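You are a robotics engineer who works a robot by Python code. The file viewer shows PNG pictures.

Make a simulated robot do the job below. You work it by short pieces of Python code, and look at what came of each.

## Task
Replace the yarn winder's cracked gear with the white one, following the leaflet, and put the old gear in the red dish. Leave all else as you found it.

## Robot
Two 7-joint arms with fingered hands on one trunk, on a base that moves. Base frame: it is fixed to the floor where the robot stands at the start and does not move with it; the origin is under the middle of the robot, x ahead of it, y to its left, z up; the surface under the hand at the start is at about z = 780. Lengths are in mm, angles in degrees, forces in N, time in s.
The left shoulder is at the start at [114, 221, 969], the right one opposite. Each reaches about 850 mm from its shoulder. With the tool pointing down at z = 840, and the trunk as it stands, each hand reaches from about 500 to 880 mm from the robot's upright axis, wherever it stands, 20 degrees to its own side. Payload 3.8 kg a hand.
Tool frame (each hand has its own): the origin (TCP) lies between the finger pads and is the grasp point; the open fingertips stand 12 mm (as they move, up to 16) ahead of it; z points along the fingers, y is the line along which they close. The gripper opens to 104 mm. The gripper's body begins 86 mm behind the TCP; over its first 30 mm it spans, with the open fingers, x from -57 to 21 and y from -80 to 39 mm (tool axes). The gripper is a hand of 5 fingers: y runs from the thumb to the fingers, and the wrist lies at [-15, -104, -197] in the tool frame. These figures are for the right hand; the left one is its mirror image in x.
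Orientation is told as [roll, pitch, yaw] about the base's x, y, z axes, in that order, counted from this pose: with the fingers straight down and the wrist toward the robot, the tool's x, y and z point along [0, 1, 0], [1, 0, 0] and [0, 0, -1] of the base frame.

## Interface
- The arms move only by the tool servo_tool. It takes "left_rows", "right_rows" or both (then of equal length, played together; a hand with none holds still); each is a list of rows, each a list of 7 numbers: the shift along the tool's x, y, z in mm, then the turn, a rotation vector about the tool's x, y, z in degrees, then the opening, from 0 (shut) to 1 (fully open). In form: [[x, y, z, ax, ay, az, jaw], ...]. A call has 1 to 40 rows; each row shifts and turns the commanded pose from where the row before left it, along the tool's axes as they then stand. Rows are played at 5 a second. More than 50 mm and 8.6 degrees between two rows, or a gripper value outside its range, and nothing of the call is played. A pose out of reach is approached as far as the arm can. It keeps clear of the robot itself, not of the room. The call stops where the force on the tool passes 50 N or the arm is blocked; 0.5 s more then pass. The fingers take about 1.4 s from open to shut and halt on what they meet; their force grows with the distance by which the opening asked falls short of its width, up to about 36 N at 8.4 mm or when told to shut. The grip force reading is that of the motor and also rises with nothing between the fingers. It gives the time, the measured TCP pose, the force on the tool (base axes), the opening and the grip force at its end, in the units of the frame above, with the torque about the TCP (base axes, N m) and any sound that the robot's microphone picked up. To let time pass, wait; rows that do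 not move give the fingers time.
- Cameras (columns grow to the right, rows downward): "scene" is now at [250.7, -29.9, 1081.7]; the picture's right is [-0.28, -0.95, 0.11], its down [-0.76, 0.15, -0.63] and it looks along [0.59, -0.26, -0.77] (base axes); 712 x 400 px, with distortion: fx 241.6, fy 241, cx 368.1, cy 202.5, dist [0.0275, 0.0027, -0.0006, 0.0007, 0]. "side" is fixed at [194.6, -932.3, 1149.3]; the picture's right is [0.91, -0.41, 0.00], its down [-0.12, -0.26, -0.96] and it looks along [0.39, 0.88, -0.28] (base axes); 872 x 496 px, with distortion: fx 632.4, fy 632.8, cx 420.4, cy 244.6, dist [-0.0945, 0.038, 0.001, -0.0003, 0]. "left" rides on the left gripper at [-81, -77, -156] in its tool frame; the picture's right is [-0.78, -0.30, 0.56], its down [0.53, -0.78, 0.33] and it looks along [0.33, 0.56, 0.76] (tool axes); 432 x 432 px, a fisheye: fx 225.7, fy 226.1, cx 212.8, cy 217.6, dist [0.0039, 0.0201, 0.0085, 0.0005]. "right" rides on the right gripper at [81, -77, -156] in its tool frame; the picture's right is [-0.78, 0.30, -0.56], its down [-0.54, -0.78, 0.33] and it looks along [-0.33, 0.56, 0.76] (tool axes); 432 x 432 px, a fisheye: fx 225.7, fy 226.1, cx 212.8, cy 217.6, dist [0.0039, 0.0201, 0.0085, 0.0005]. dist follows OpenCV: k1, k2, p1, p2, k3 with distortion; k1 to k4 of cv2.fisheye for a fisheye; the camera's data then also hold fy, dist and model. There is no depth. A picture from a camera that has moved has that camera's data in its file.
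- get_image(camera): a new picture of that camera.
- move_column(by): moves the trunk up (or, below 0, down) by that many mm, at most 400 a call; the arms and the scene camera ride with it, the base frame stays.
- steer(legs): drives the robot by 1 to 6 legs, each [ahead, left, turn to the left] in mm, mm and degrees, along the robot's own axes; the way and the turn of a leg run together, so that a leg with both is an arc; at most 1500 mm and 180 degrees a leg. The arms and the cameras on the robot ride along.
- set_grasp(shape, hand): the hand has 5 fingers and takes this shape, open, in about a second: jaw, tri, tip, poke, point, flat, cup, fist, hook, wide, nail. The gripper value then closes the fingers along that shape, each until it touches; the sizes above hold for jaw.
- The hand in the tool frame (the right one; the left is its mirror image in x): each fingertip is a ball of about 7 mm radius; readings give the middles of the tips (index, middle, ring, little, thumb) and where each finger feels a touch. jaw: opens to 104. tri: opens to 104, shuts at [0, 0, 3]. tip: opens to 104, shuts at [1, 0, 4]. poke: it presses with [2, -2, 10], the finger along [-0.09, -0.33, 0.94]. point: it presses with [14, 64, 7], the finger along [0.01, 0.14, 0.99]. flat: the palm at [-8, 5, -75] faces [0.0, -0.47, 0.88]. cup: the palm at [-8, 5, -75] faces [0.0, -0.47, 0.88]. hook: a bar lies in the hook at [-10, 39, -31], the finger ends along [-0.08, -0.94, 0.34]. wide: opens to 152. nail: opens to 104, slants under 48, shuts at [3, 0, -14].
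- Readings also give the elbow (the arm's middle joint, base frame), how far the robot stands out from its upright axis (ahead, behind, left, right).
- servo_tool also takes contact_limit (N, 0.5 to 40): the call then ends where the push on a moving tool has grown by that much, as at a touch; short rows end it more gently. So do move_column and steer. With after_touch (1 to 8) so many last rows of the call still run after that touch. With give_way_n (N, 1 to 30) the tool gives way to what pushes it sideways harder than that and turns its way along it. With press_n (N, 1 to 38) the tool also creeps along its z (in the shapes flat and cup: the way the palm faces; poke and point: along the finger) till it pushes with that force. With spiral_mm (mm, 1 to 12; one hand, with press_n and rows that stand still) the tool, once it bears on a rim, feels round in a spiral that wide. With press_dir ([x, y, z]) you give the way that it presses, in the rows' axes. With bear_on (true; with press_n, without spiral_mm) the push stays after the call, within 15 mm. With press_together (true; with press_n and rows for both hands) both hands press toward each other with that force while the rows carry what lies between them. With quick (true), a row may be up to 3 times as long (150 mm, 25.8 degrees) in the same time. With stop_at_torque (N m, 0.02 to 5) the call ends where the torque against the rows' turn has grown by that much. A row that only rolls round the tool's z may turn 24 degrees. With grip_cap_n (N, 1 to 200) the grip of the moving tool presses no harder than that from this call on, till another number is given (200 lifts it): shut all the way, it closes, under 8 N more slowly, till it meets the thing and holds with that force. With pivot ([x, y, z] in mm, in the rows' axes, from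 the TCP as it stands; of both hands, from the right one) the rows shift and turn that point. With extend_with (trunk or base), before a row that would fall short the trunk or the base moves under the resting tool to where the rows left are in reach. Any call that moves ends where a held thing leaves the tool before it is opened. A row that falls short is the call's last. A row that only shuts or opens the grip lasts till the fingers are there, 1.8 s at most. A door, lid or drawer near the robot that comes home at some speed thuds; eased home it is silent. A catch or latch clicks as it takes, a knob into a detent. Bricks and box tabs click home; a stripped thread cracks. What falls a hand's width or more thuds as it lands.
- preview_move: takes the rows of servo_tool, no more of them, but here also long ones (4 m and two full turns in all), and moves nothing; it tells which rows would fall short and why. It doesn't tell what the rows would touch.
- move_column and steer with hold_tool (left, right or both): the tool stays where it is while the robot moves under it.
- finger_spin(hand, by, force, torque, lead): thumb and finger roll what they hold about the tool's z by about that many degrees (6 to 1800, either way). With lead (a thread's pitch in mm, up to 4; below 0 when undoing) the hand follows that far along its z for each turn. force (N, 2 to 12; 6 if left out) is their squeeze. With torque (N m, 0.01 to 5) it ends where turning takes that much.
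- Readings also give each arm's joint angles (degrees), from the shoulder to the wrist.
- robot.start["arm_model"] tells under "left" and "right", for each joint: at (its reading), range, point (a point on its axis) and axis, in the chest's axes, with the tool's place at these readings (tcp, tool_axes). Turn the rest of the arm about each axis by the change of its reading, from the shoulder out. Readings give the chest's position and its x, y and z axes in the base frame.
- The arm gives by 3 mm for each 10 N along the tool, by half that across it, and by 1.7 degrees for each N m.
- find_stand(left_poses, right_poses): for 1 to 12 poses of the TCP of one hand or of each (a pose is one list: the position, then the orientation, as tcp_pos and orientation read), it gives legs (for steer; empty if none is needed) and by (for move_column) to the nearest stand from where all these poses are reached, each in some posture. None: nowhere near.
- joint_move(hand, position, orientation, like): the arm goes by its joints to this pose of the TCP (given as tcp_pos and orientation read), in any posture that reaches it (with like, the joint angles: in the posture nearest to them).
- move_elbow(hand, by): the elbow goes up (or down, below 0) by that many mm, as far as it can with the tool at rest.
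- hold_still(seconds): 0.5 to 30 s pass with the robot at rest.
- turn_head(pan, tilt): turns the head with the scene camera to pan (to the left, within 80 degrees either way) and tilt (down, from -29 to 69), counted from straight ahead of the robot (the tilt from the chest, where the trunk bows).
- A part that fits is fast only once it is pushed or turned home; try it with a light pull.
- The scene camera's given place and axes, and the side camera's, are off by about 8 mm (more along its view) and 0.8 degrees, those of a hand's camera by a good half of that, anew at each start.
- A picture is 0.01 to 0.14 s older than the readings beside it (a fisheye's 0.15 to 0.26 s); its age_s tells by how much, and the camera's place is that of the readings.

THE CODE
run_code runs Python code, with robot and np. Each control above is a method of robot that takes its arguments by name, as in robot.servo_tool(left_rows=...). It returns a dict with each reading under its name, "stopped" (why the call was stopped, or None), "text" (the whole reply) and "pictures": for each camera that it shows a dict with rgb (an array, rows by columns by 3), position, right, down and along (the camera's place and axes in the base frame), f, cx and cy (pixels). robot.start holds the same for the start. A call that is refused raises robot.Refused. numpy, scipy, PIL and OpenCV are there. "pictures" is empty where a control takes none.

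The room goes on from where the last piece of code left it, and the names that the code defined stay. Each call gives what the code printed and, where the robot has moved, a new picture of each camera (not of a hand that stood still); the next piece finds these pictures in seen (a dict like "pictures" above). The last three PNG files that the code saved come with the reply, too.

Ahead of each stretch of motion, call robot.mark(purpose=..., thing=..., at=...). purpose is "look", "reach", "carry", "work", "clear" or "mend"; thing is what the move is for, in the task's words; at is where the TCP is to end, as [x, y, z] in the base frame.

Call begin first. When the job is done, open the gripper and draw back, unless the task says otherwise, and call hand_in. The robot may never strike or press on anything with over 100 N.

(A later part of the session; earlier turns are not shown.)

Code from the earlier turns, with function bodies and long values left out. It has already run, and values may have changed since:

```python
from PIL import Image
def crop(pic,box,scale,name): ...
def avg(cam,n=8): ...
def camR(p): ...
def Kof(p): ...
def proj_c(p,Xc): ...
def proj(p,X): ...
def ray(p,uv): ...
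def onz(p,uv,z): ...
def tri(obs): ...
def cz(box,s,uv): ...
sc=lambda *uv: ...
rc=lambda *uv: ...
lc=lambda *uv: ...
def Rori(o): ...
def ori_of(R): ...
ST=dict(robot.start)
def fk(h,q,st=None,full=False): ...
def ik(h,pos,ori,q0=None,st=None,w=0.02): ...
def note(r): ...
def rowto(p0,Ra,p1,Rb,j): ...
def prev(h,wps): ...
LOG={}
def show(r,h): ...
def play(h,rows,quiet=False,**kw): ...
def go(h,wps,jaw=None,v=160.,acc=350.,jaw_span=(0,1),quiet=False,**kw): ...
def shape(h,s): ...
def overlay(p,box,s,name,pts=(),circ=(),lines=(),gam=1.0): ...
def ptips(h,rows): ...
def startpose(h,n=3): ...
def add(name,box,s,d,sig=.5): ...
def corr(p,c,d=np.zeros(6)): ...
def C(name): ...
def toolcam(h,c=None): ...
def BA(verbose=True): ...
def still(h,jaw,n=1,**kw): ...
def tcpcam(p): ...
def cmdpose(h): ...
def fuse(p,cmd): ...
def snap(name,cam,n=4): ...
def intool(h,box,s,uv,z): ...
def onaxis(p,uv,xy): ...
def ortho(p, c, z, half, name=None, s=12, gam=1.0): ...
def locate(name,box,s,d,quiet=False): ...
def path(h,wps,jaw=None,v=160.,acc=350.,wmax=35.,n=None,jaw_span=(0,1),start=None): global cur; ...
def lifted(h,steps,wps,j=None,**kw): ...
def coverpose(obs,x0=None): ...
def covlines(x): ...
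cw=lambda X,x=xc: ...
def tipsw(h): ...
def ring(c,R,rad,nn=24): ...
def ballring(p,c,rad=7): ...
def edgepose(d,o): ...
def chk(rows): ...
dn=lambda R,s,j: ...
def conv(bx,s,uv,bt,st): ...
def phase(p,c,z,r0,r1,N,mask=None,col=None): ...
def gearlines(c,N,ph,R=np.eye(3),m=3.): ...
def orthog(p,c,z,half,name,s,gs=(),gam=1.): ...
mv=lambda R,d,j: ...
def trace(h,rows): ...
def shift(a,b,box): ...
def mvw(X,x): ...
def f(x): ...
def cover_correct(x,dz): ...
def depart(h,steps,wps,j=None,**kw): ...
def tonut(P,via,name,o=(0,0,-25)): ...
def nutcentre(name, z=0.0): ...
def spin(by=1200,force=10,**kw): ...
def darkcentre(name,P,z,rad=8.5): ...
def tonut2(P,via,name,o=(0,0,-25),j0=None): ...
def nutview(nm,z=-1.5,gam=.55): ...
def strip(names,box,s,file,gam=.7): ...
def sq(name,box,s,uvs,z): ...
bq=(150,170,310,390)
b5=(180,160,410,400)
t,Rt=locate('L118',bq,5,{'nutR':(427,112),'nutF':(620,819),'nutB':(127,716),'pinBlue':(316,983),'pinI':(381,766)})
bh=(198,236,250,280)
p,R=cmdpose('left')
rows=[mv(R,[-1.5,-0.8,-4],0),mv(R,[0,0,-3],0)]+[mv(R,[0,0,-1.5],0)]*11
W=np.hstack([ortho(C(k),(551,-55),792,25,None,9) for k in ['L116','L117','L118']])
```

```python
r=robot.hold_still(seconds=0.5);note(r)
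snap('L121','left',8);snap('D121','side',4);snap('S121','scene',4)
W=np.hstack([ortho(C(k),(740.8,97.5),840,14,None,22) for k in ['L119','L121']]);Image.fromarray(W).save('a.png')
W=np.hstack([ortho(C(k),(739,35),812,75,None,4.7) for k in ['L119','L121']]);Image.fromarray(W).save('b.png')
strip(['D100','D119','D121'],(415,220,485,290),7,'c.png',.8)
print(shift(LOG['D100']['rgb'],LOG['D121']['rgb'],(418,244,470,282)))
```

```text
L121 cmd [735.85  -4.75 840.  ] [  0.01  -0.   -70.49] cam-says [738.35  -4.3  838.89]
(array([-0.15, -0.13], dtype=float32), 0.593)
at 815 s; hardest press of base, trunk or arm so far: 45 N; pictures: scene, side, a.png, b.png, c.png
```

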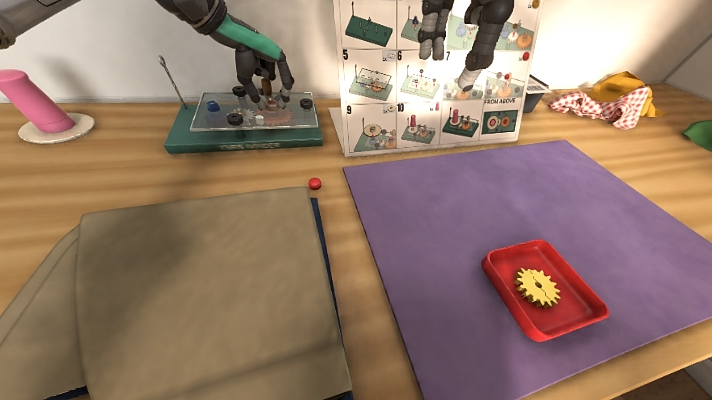

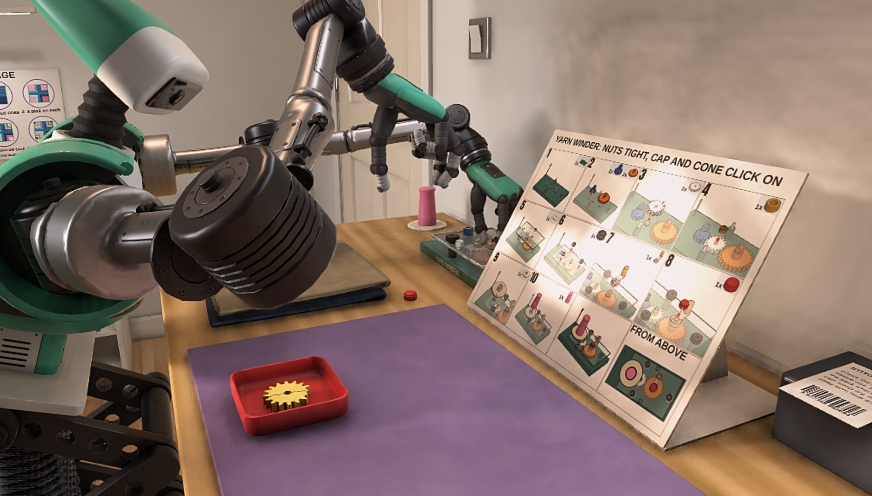

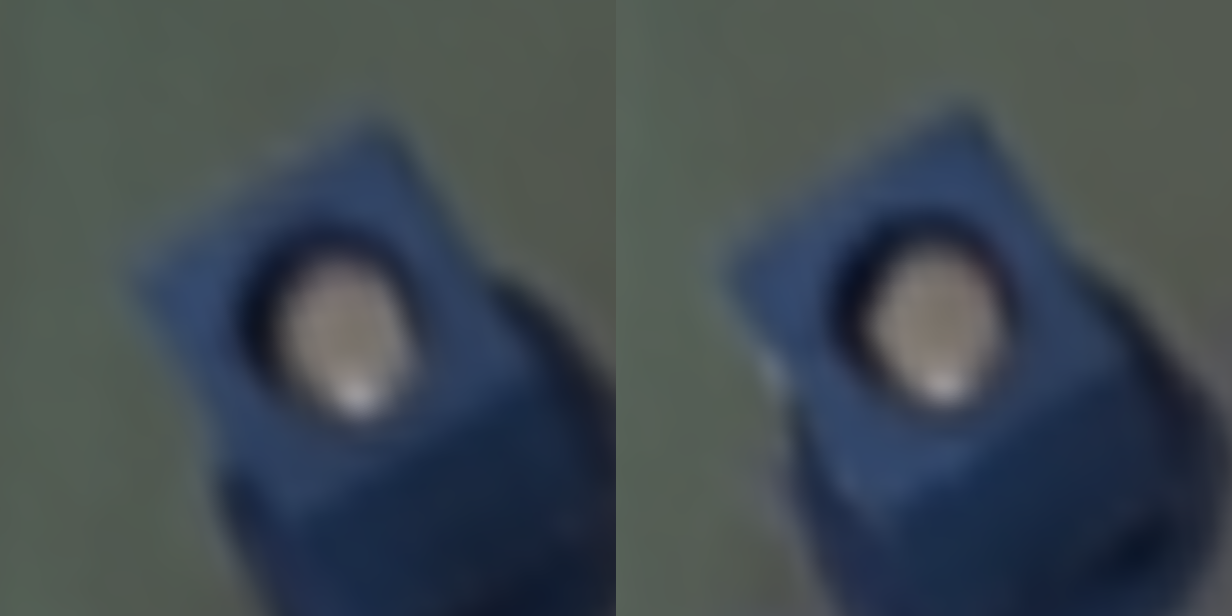

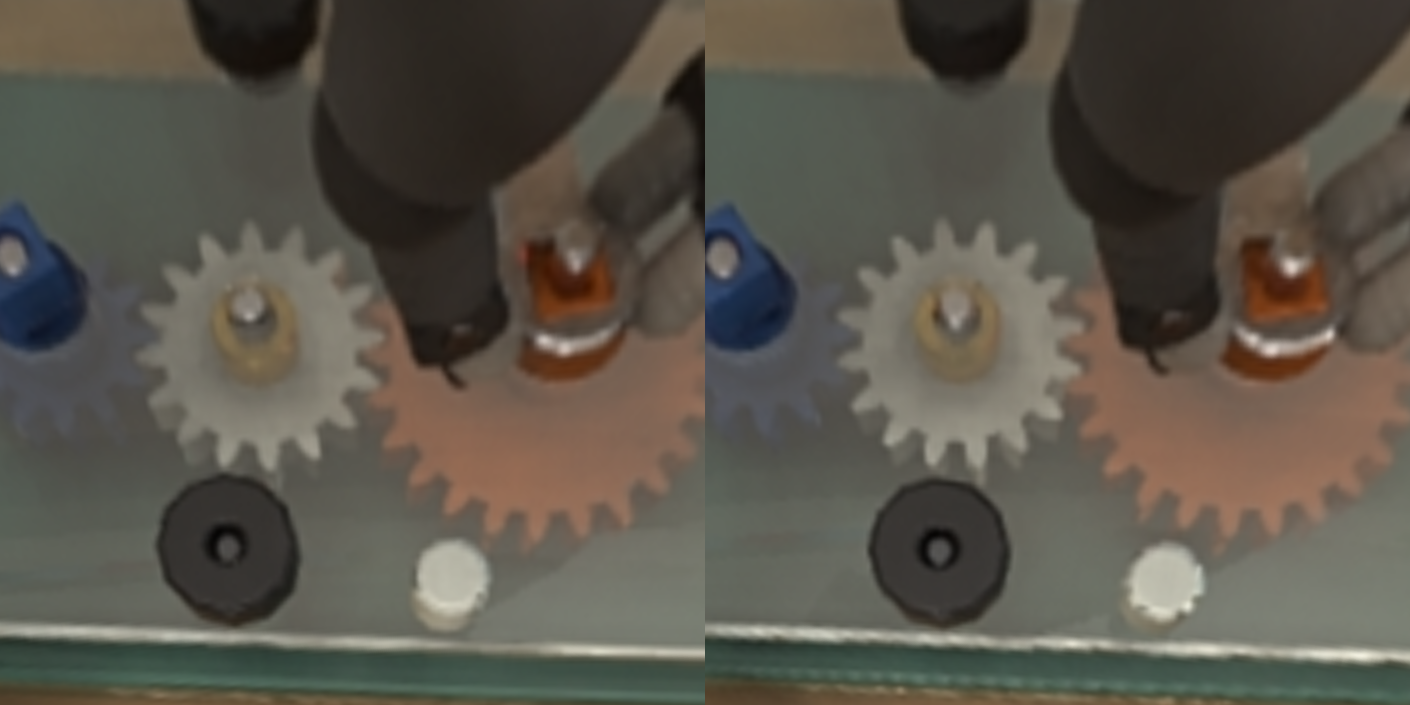

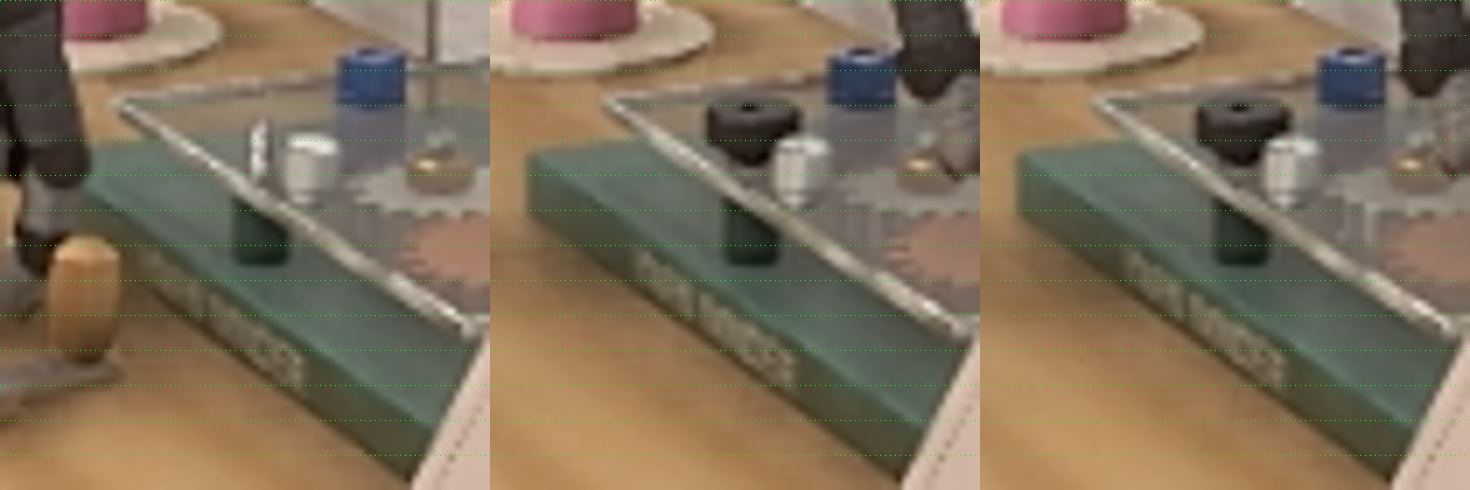

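```python
print(prev('left',[((735,-5,882),(0,0,-68)),((640,-30,882),(0,0,-75)),((554,-57.3,830),(0,0,-85)),((554,-57.3,793),(0,0,-85))])[:200])
robot.mark(purpose='clear',thing='crank',at=[736.,-5.,862.])
still('left',0.36,1,quiet=True);assert ST['left_gripper_width']>31,ST['left_gripper_width']
robot.mark(purpose='reach',thing='red cap',at=[554.,-57.3,793.])
o=(0,0,-85)
r=depart('left',[4,8,12],[((722,-7,880),(0,0,-70)),((640,-32,880),(0,0,-77)),((562,-55,845),o),((554,-57.3,818),o)],j=0.36,jaw=0.36,v=170,acc=330)
still('left',0.36,1,quiet=True)
snap('L122','left',8);snap('D122','side',4)
ortho(C('L122'),(550,-55),791.5,30,'a.png',14)
crop(LOG['L122'],(130,170,310,350),5,'b.png')
W=[np.array(Image.fromarray(LOG[k]['rgb']).crop((170,215,260,305)).resize((480,480),Image.BICUBIC)) for k in ['L8','L9','L10','L11','L12','L13']]
Image.fromarray(np.vstack([np.hstack(W[:3]),np.hstack(W[3:])])).save('c.png')
```

```text
every row is in reach
left fingertips at the last pose, as now bent (base frame): [[545.0, -73.0, 789.0], [564.0, -72.0, 790.0], [579.0, -51.0, 859.0], [590.0, -48.0, 863.0], [551.0, -38.0, 790.0]]
stopped: None | t 819.9
left pos [553.9, -56.7, 817.2] ori [0.1, -0.2, -84.9] F [0.2, -0.4, 1.1] M [0.0, -0.03, 0.0] w 36.8 ff 0.0
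  tips [[-9.4, 26.4, 4.7], [8.7, 25.3, 3.9], [25.4, -7.3, -54.6], [36.6, -9.9, -62.1], [-0.1, -27.5, 2.5]] q [104.5, 25.8, -76.2, 89.8, 98.4, -66.4, -23.8]
  > left joints allow a turn about the tool's z of: [80.0, -160.0]
  > hardest press of base, trunk or arm so far: 45 N
L122 cmd [553.95 -57.35 818.  ] [ -0.01  -0.02 -85.03] cam-says [555.94 -56.31 816.14]
at 820 s; hardest press of base, trunk or arm so far: 45 N; pictures: scene, left, side, a.png, b.png, c.png
```

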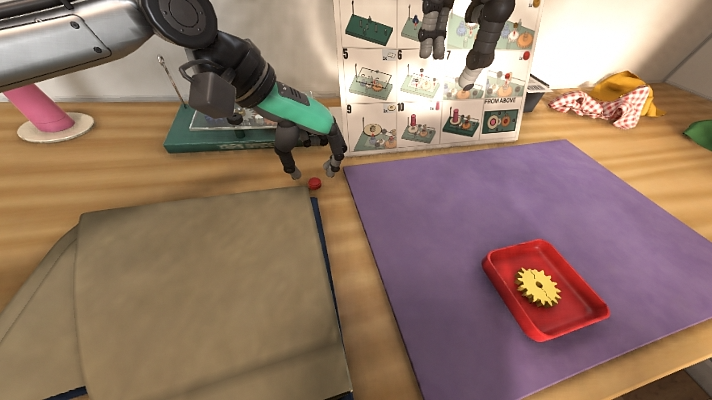

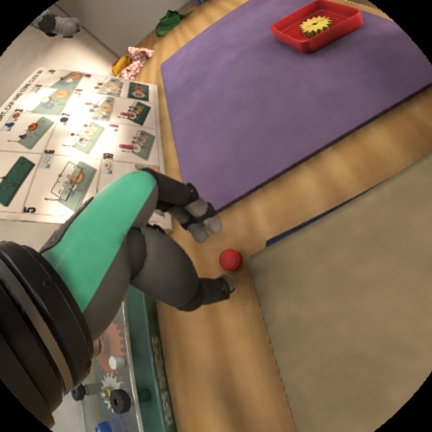

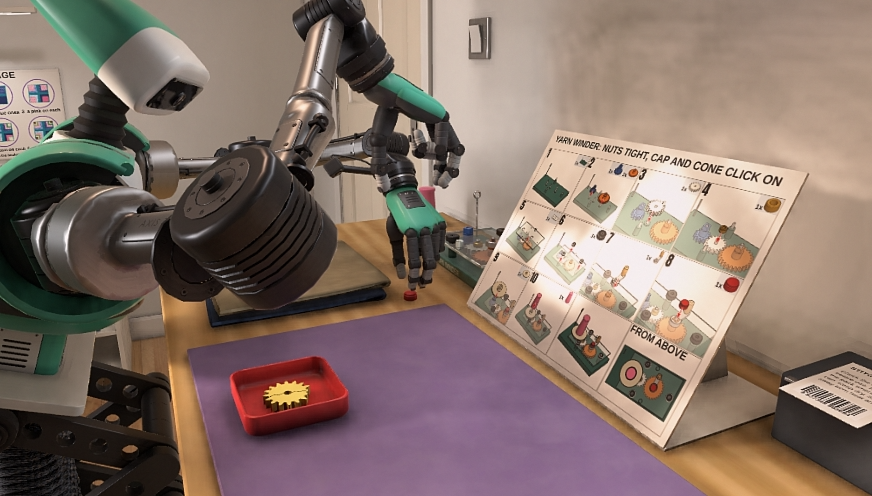

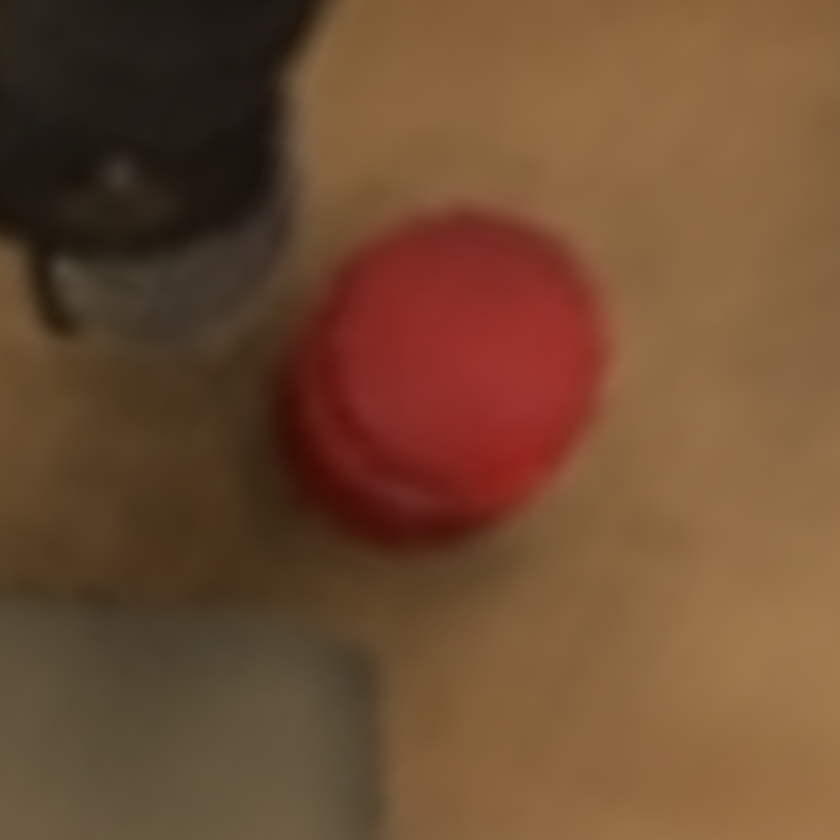

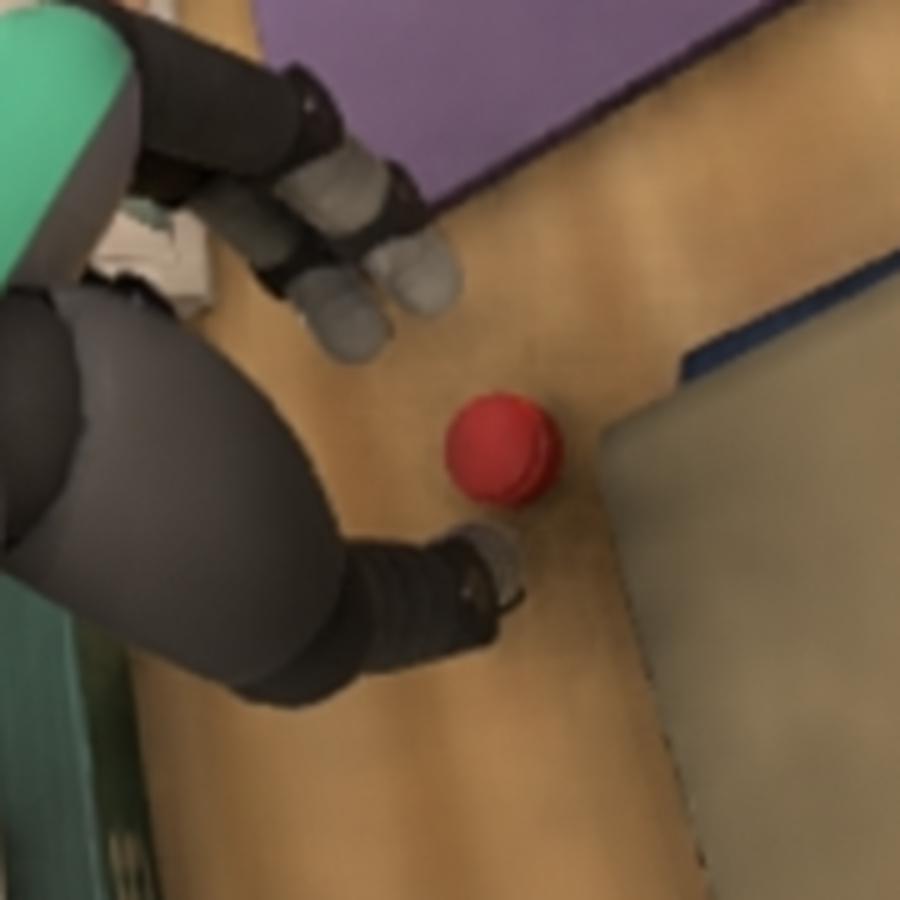

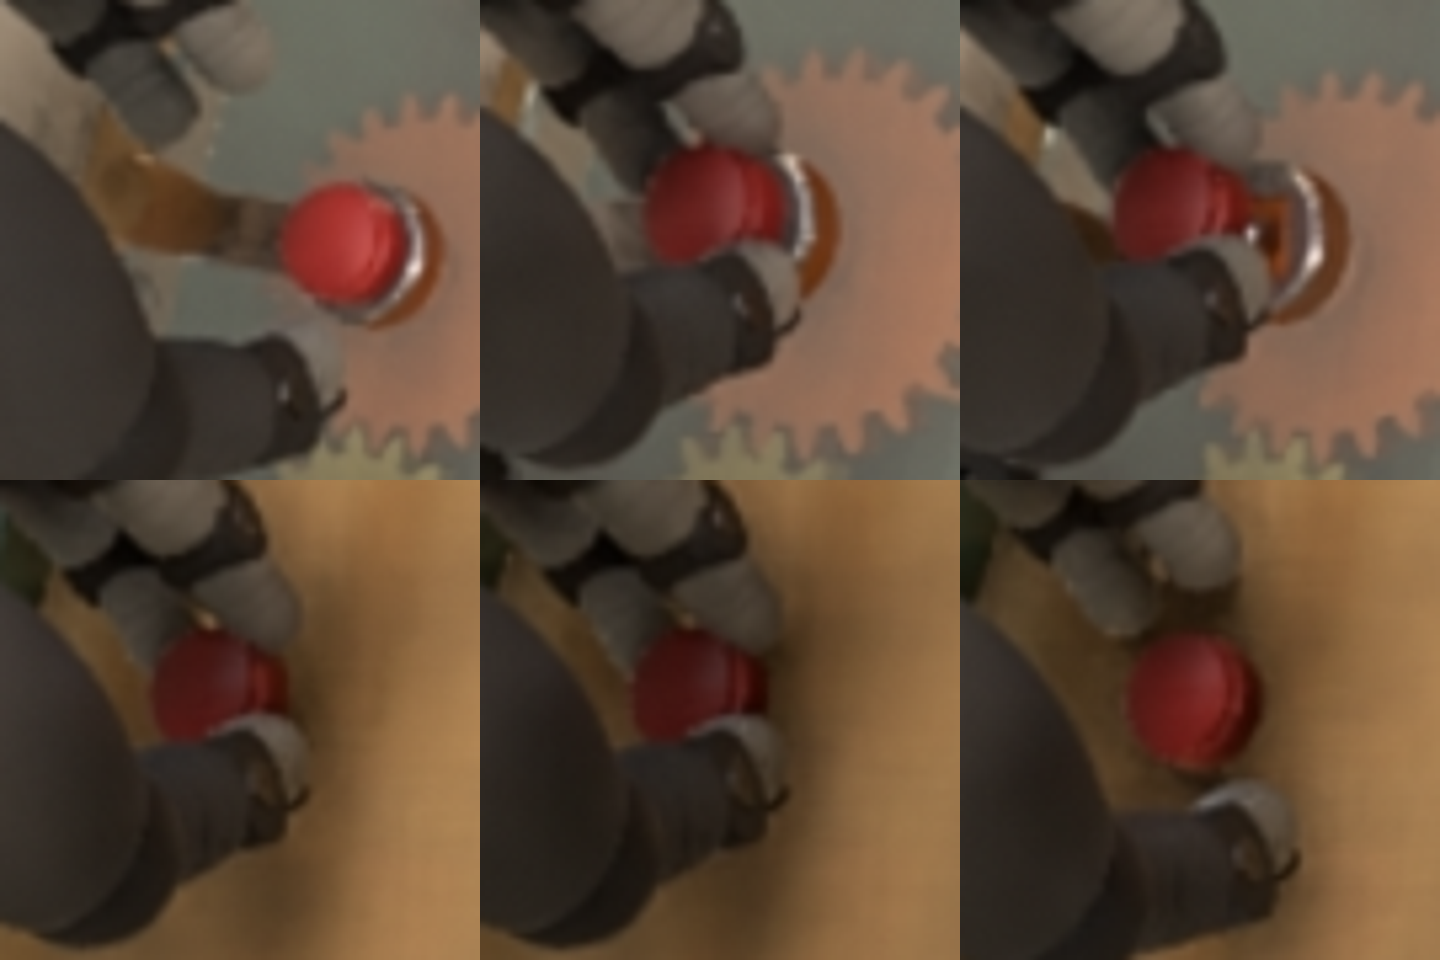

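```python
o=(0,0,-85)
r=play('left',path('left',[((554.8,-58.2,792.8),o)],v=25)+[[0,0,0,0,0,0,.36]]*2,contact_limit=3)
snap('L123','left',8)
strip(['L13','L123'],(175,215,255,295),9,'a.png',.7)
```

```text
stopped: None | t 822.3
left pos [554.9, -60.3, 791.3] ori [0.1, -0.2, -84.9] F [0.3, -0.3, 0.7] M [0.01, -0.01, -0.02] w 37.1 ff 0.0
  tips [[-9.4, 26.4, 4.7], [8.7, 25.3, 3.9], [25.4, -7.3, -54.6], [36.6, -9.9, -62.1], [-0.1, -27.5, 2.5]] q [102.1, 25.7, -77.2, 89.8, 96.6, -64.5, -24.6]
  > left_mean force: [-0.26, -0.28, 0.94]
  > left_touch: [-, -, -, -, [-2.8, -29.8, 11.8]]
  > right_mean force: [-0.01, 0.18, 0.3]
  > left joints allow a turn about the tool's z of: [90.0, -160.0]
  > hardest press of base, trunk or arm so far: 45 N
L123 cmd [554.5 -58.2 792. ] [ -0.    -0.01 -85.03] cam-says [555.82 -59.1  791.55]
at 822 s; hardest press of base, trunk or arm so far: 45 N; pictures: scene, left, side, a.png
```

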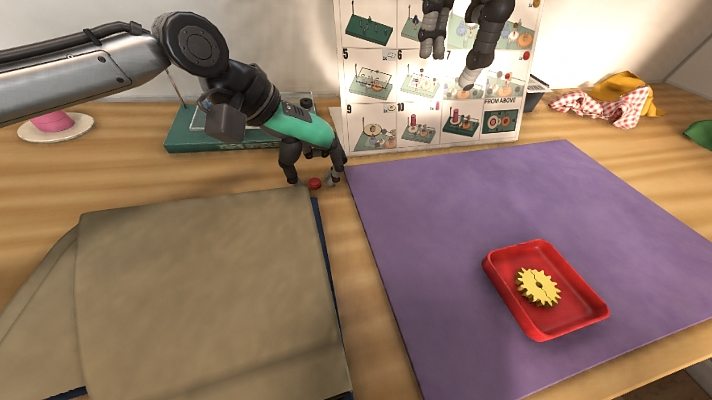

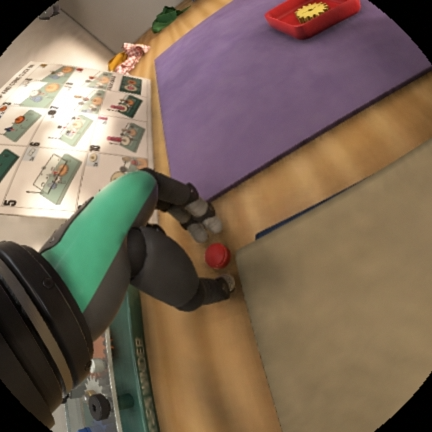

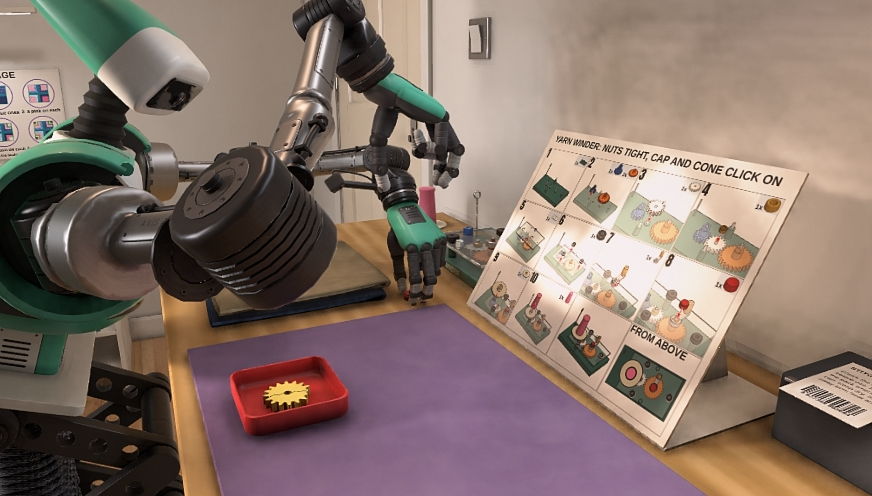

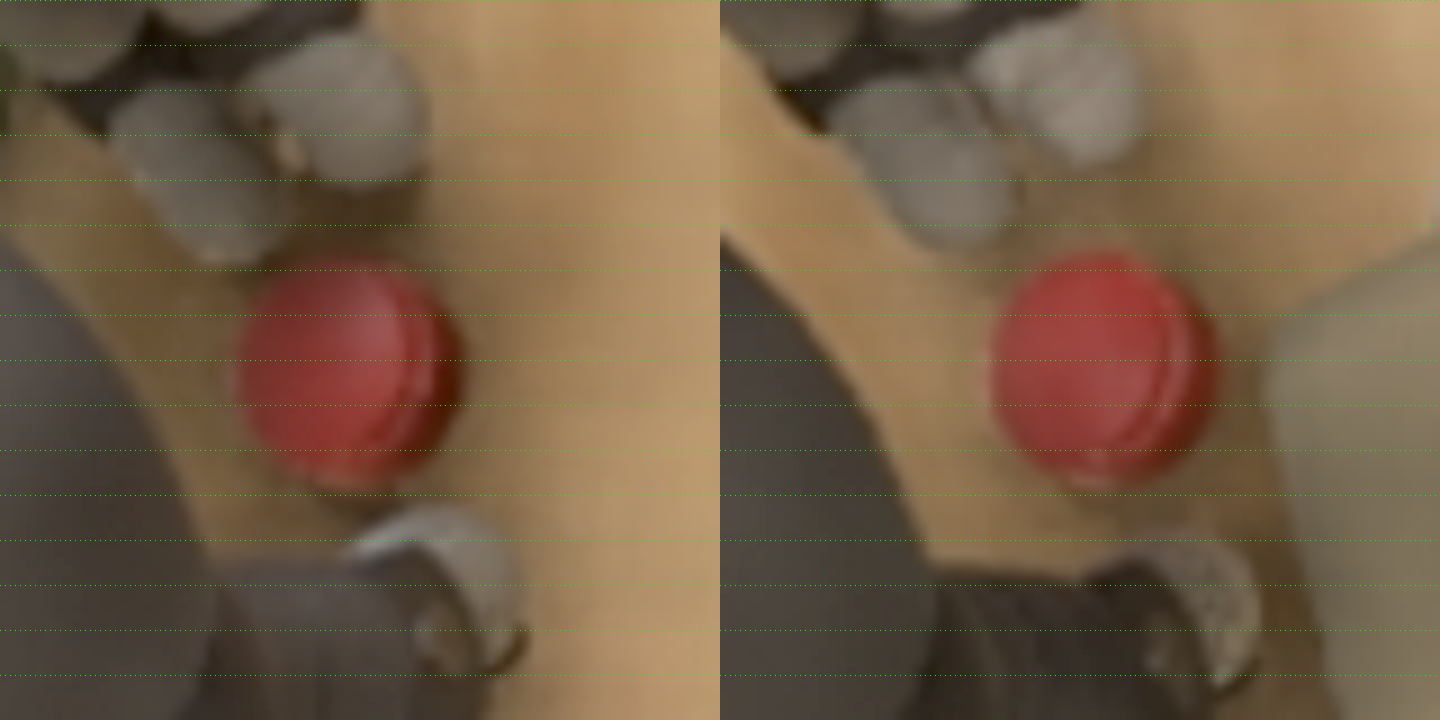

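```python
r=play('left',[[-1.2,-0.5,-1.0,0,0,0,.33],[0,0,0,0,0,0,0]],grip_cap_n=14)
assert 10<ST['left_gripper_width']<24 and ST['left_finger_force']>9
robot.mark(purpose='carry',thing='red cap',at=[737.,-4.,851.])
o=(0,0,-60)
r=depart('left',[3,7],[((562,-54,852),(0,0,-82)),((640,-28,882),(0,0,-68)),((727,-6,880),o),((736.6,-4.4,863),o)],j=0,v=160,acc=300)
still('left',0,2,quiet=True)
snap('L124','left',8);snap('S124','scene',6);snap('D124','side',4)
strip(['L10','L124'],(180,220,260,300),9,'a.png',.7)
crop(LOG['S124'],(245,70,295,120),18,'b.png');crop(LOG['D124'],(465,205,515,255),18,'c.png')
```

```text
stopped: None | t 824.2
left pos [553.1, -57.7, 794.4] ori [0.1, -0.3, -84.9] F [-0.3, -0.3, 2.7] M [-0.02, 0.01, -0.01] w 19.5 ff 13.7
  tips [[-7.8, 15.3, 3.2], [9.5, 15.8, 2.9], [26.2, -6.7, -61.5], [36.7, -6.7, -66.6], [-0.5, -10.7, 1.3]] q [102.1, 26.0, -77.0, 90.2, 96.7, -64.6, -24.4]
  > left_touch: [[-5.2, 12.2, 5.3], [6.6, 12.3, 4.6], -, -, [-0.3, -5.7, 3.3]]
  > left joints allow a turn about the tool's z of: [90.0, -160.0]
  > hardest press of base, trunk or arm so far: 45 N
stopped: stopped in row 6 (left hand): the held thing left the tool; the commanded pose is now the measured one | t 825.7
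left pos [555.2, -57.6, 828.2] ori [-0.2, -0.2, -84.1] F [0.1, 0.1, 0.1] M [0.01, 0.01, 0.02] w 1.4 ff 0.0
  tips [[-7.9, 9.1, 4.1], [8.9, 9.1, 4.2], [25.6, -7.5, -54.5], [36.1, -8.2, -62.5], [0.1, -10.1, 3.3]] q [105.5, 25.5, -75.4, 89.5, 98.7, -67.6, -22.5]
  > left joints allow a turn about the tool's z of: [80.0, -160.0]
  > hardest press of base, trunk or arm so far: 45 N
  > stopped in row 6 (left hand): the held thing left the tool; the commanded pose is now the measured one
Traceback (most recent call last):
  File "code165", line 5, in <module>
    r=depart('left',[3,7],[((562,-54,852),(0,0,-82)),((640,-28,882),(0,0,-68)),((727,-6,880),o),((736.6,-4.4,863),o)],j=0,v=160,acc=300)
  File "code129", line 6, in depart
    show(r,h);assert not r['stopped'],r['stopped'];return r
                     ^^^^^^^^^^^^^^^^
AssertionError: stopped in row 6 (left hand): the held thing left the tool; the commanded pose is now the measured one
at 826 s; hardest press of base, trunk or arm so far: 45 N; pictures: scene, left, side
```

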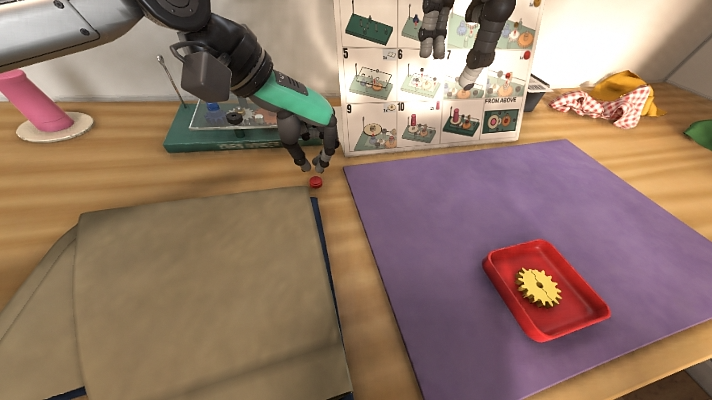

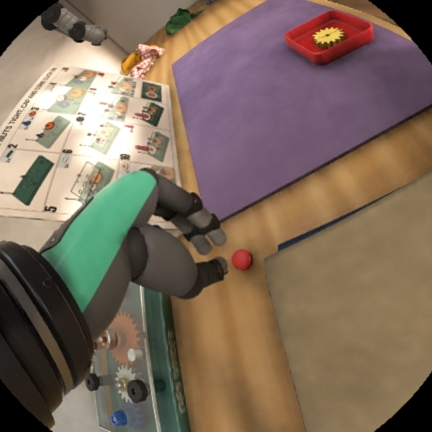

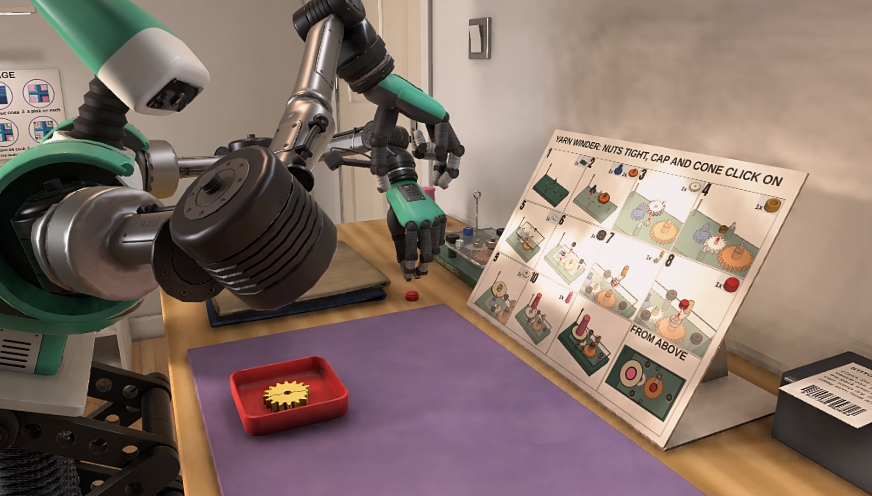

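```python
robot.mark(purpose='mend',thing='red cap',at=[556.,-60.,792.])
p,R=cmdpose('left');print(p,ori_of(R));assert p[2]>822
shape('left','tip')
snap('L125','left',8);snap('D125','side',4)
ortho(C('L125'),(550,-55),790.5,30,'a.png',14)
strip(['D121','D125'],(395,283,430,308),20,'b.png',.8)
W=np.hstack([ortho(C(k),(550,-55),790.5,25,None,9) for k in ['L122','L123','L125']]);Image.fromarray(W).save('c.png')
```

```text
[555.05 -56.95 828.3 ] [ -0.19  -0.14 -84.21]
stopped: None | t 826.6
left pos [555.3, -58.0, 828.2] ori [-0.2, -0.1, -84.1] F [-0.8, 0.3, -0.1] M [-0.01, -0.01, 0.02] w 97.7 ff 0.1
  tips [[-0.6, 57.5, 3.2], [9.2, -4.0, -46.3], [25.6, -7.5, -54.5], [36.1, -8.2, -62.5], [0.2, -58.5, 2.1]] q [105.4, 25.4, -75.4, 89.2, 98.7, -67.6, -22.7]
  > hardest press of base, trunk or arm so far: 45 N
L125 cmd [555.1  -56.95 828.45] [ -0.19  -0.14 -84.21] cam-says [555.14 -56.79 828.07]
at 827 s; hardest press of base, trunk or arm so far: 45 N; pictures: scene, left, side, a.png, b.png, c.png
```

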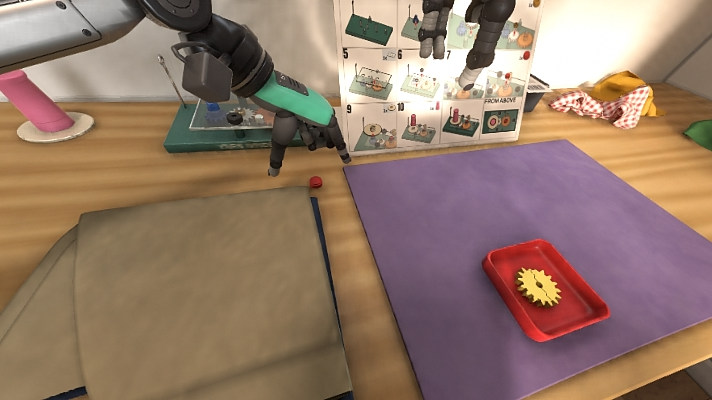

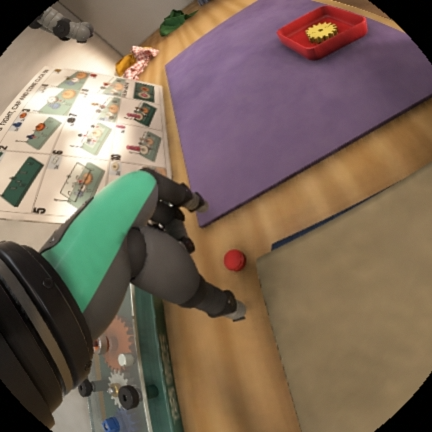

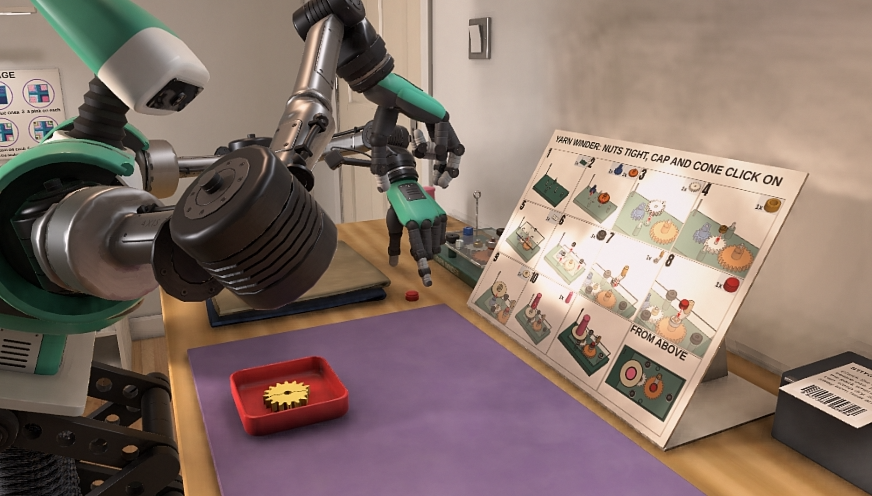

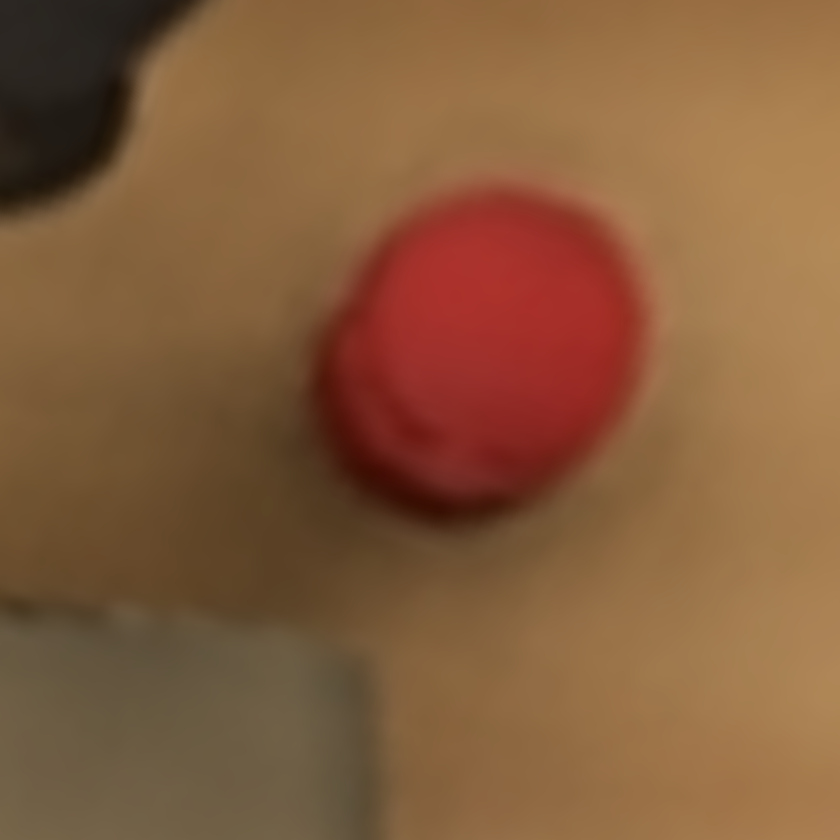

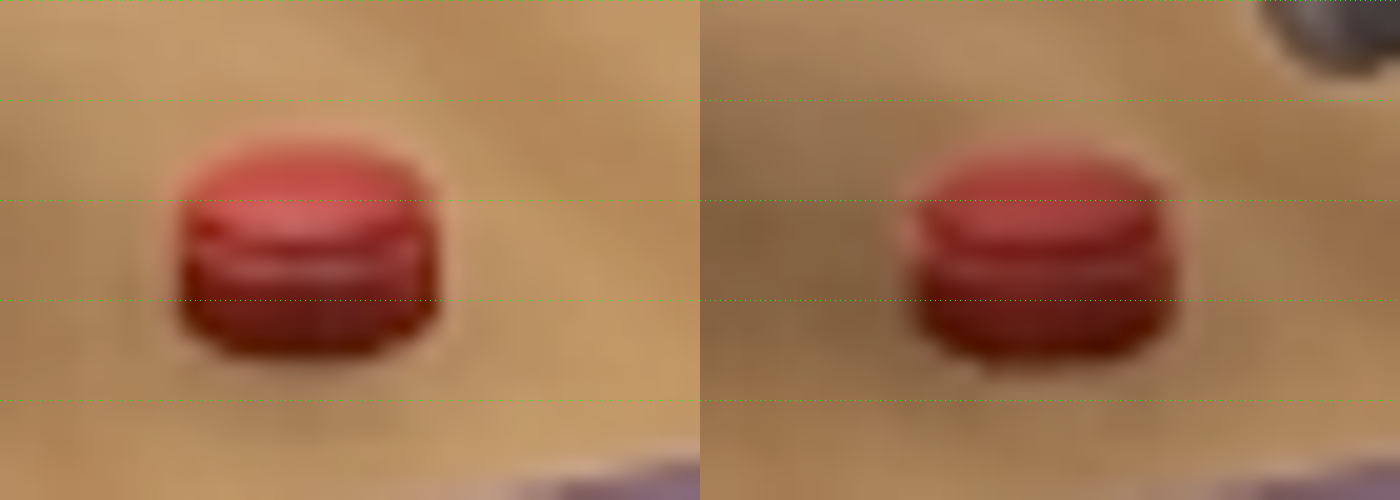

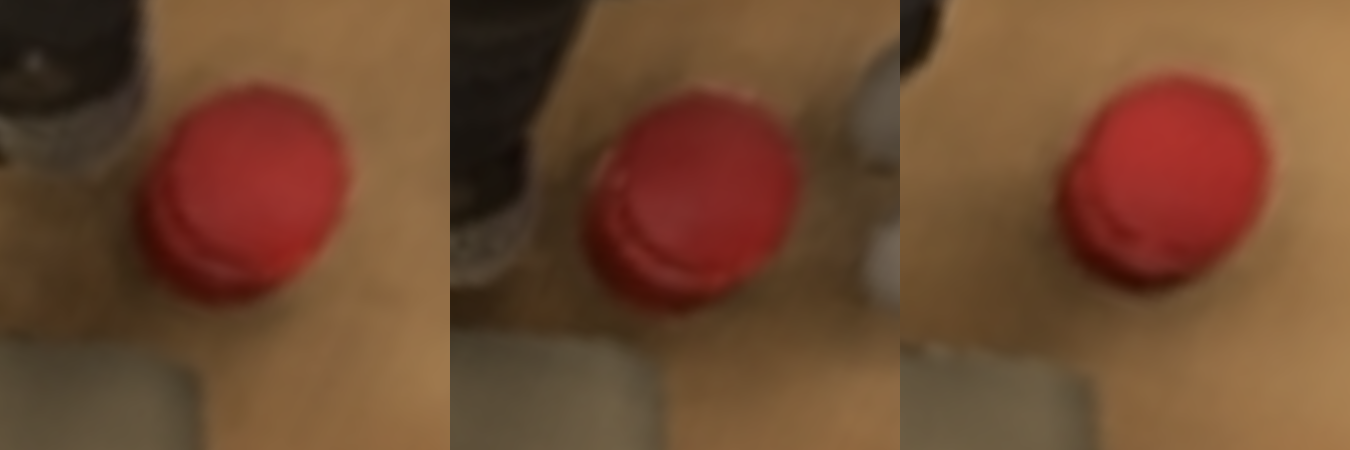

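```python
o=(0,0,-85)
r=go('left',[((554.8,-59.8,806),o)],jaw=0.33,v=22,quiet=True);assert not r['stopped']
p,R=cmdpose('left');print(p,ST['left_gripper_width'])
rows=[mv(R,[0,0,-3.5],.33)]*3+[mv(R,[0,0,-1.0],.33)]*5
r=play('left',rows,contact_limit=1.5)
print(cmdpose('left')[0])
snap('L126','left',8)
strip(['L123','L126'],(175,215,255,295),9,'a.png',.7)
```

```text
[554.6 -60.  806. ] 38.7
stopped: stopped in row 8 (left hand): the force on the tool changed by as much as was asked; the commanded pose now lies on the row's line, as far along as the tool got | t 830.5
left pos [555.7, -60.0, 792.3] ori [-0.3, -0.1, -85.1] F [0.7, -0.9, 0.8] M [0.05, -0.03, 0.01] w 34.7 ff 0.0
  tips [[-0.1, 24.1, 4.3], [8.4, -4.4, -47.2], [25.6, -7.5, -54.5], [36.2, -7.5, -61.2], [0.3, -24.9, 3.0]] q [101.7, 25.2, -76.5, 89.2, 96.6, -65.2, -24.9]
  > left_touch: [-, -, -, -, [-3.6, -29.2, 11.4]]
  > left joints allow a turn about the tool's z of: [90.0, -160.0]
  > hardest press of base, trunk or arm so far: 45 N
  > stopped in row 8 (left hand): the force on the tool changed by as much as was asked; the commanded pose now lies on the row's line, as far along as the tool got
[554.8 -60.  793. ]
L126 cmd [554.8 -60.  793. ] [ -0.01   0.   -85.01] cam-says [555.4  -58.95 793.53]
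at 831 s; hardest press of base, trunk or arm so far: 45 N; pictures: scene, left, side, a.png
```

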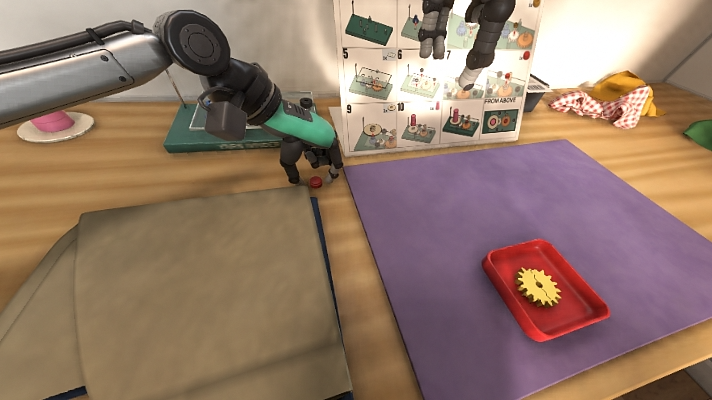

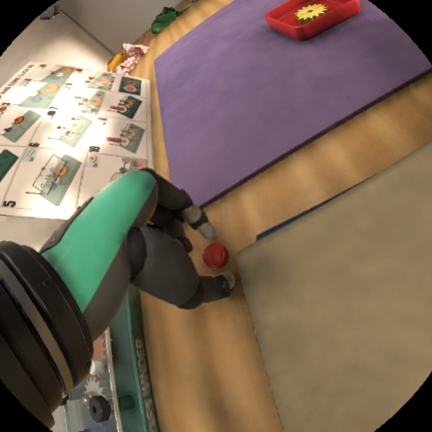

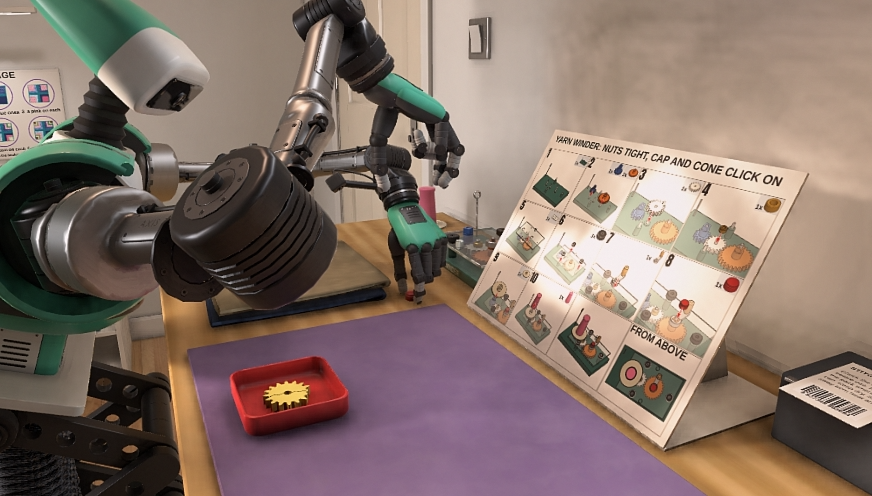

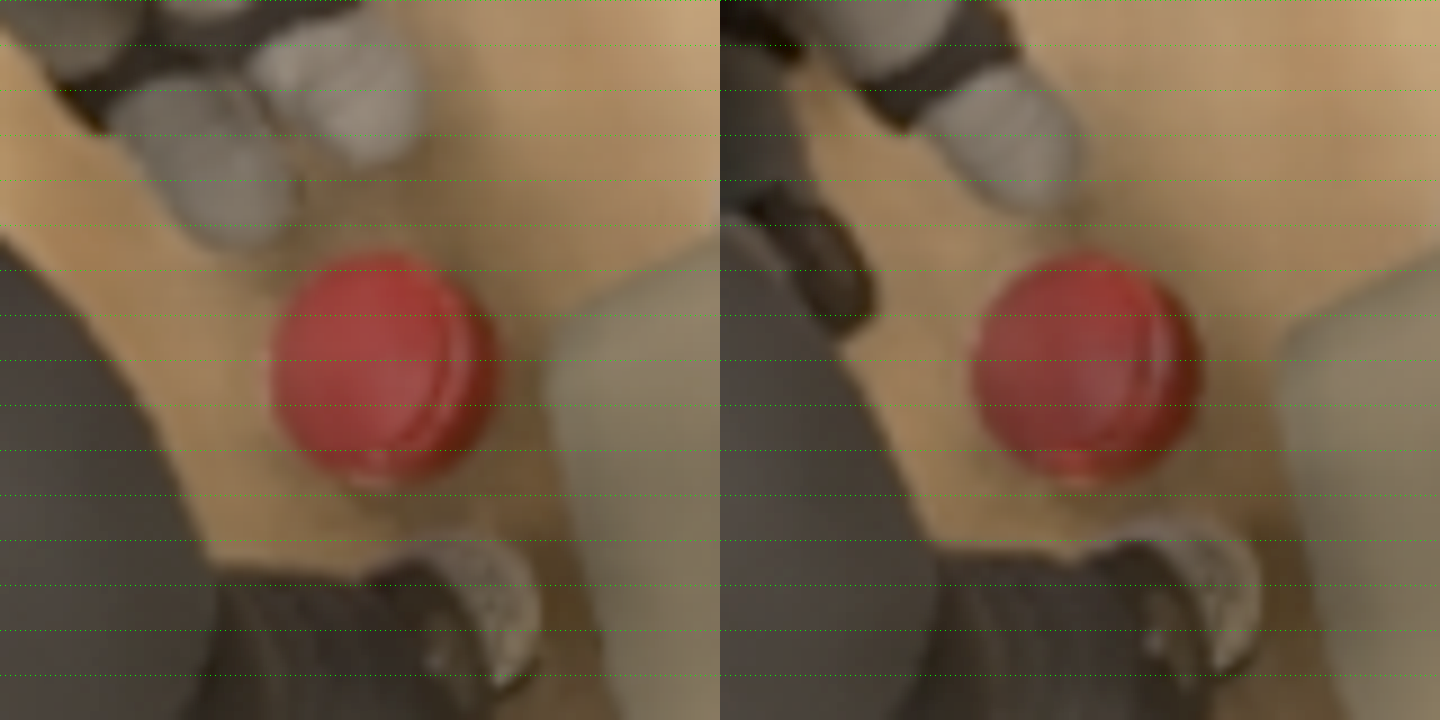

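```python
r=play('left',[[0.6,0.3,0.8,0,0,0,.3],[0,0,0,0,0,0,0]],grip_cap_n=9)
snap('L127','left',8)
strip(['L126','L127'],(175,215,255,295),9,'a.png',.7)
```

```text
stopped: None | t 832.4
left pos [555.8, -59.9, 792.1] ori [-0.3, -0.1, -85.1] F [0.6, 0.8, 0.1] M [0.04, 0.02, -0.05] w 19.6 ff 5.3
  tips [[0.6, 15.9, 2.3], [7.8, -2.3, -52.9], [24.9, -7.3, -61.4], [36.1, -7.9, -67.1], [0.0, -15.4, 3.0]] q [101.7, 25.2, -76.6, 89.2, 96.6, -65.2, -24.9]
  > left_touch: [[1.3, 10.0, 4.0], -, -, -, [1.8, -9.6, 3.4]]
  > left joints allow a turn about the tool's z of: [80.0, -150.0]
  > hardest press of base, trunk or arm so far: 45 N
L127 cmd [555.5 -60.  792. ] [ -0.01  -0.02 -85.03] cam-says [555.46 -58.85 793.33]
at 832 s; hardest press of base, trunk or arm so far: 45 N; pictures: scene, left, side, a.png
```

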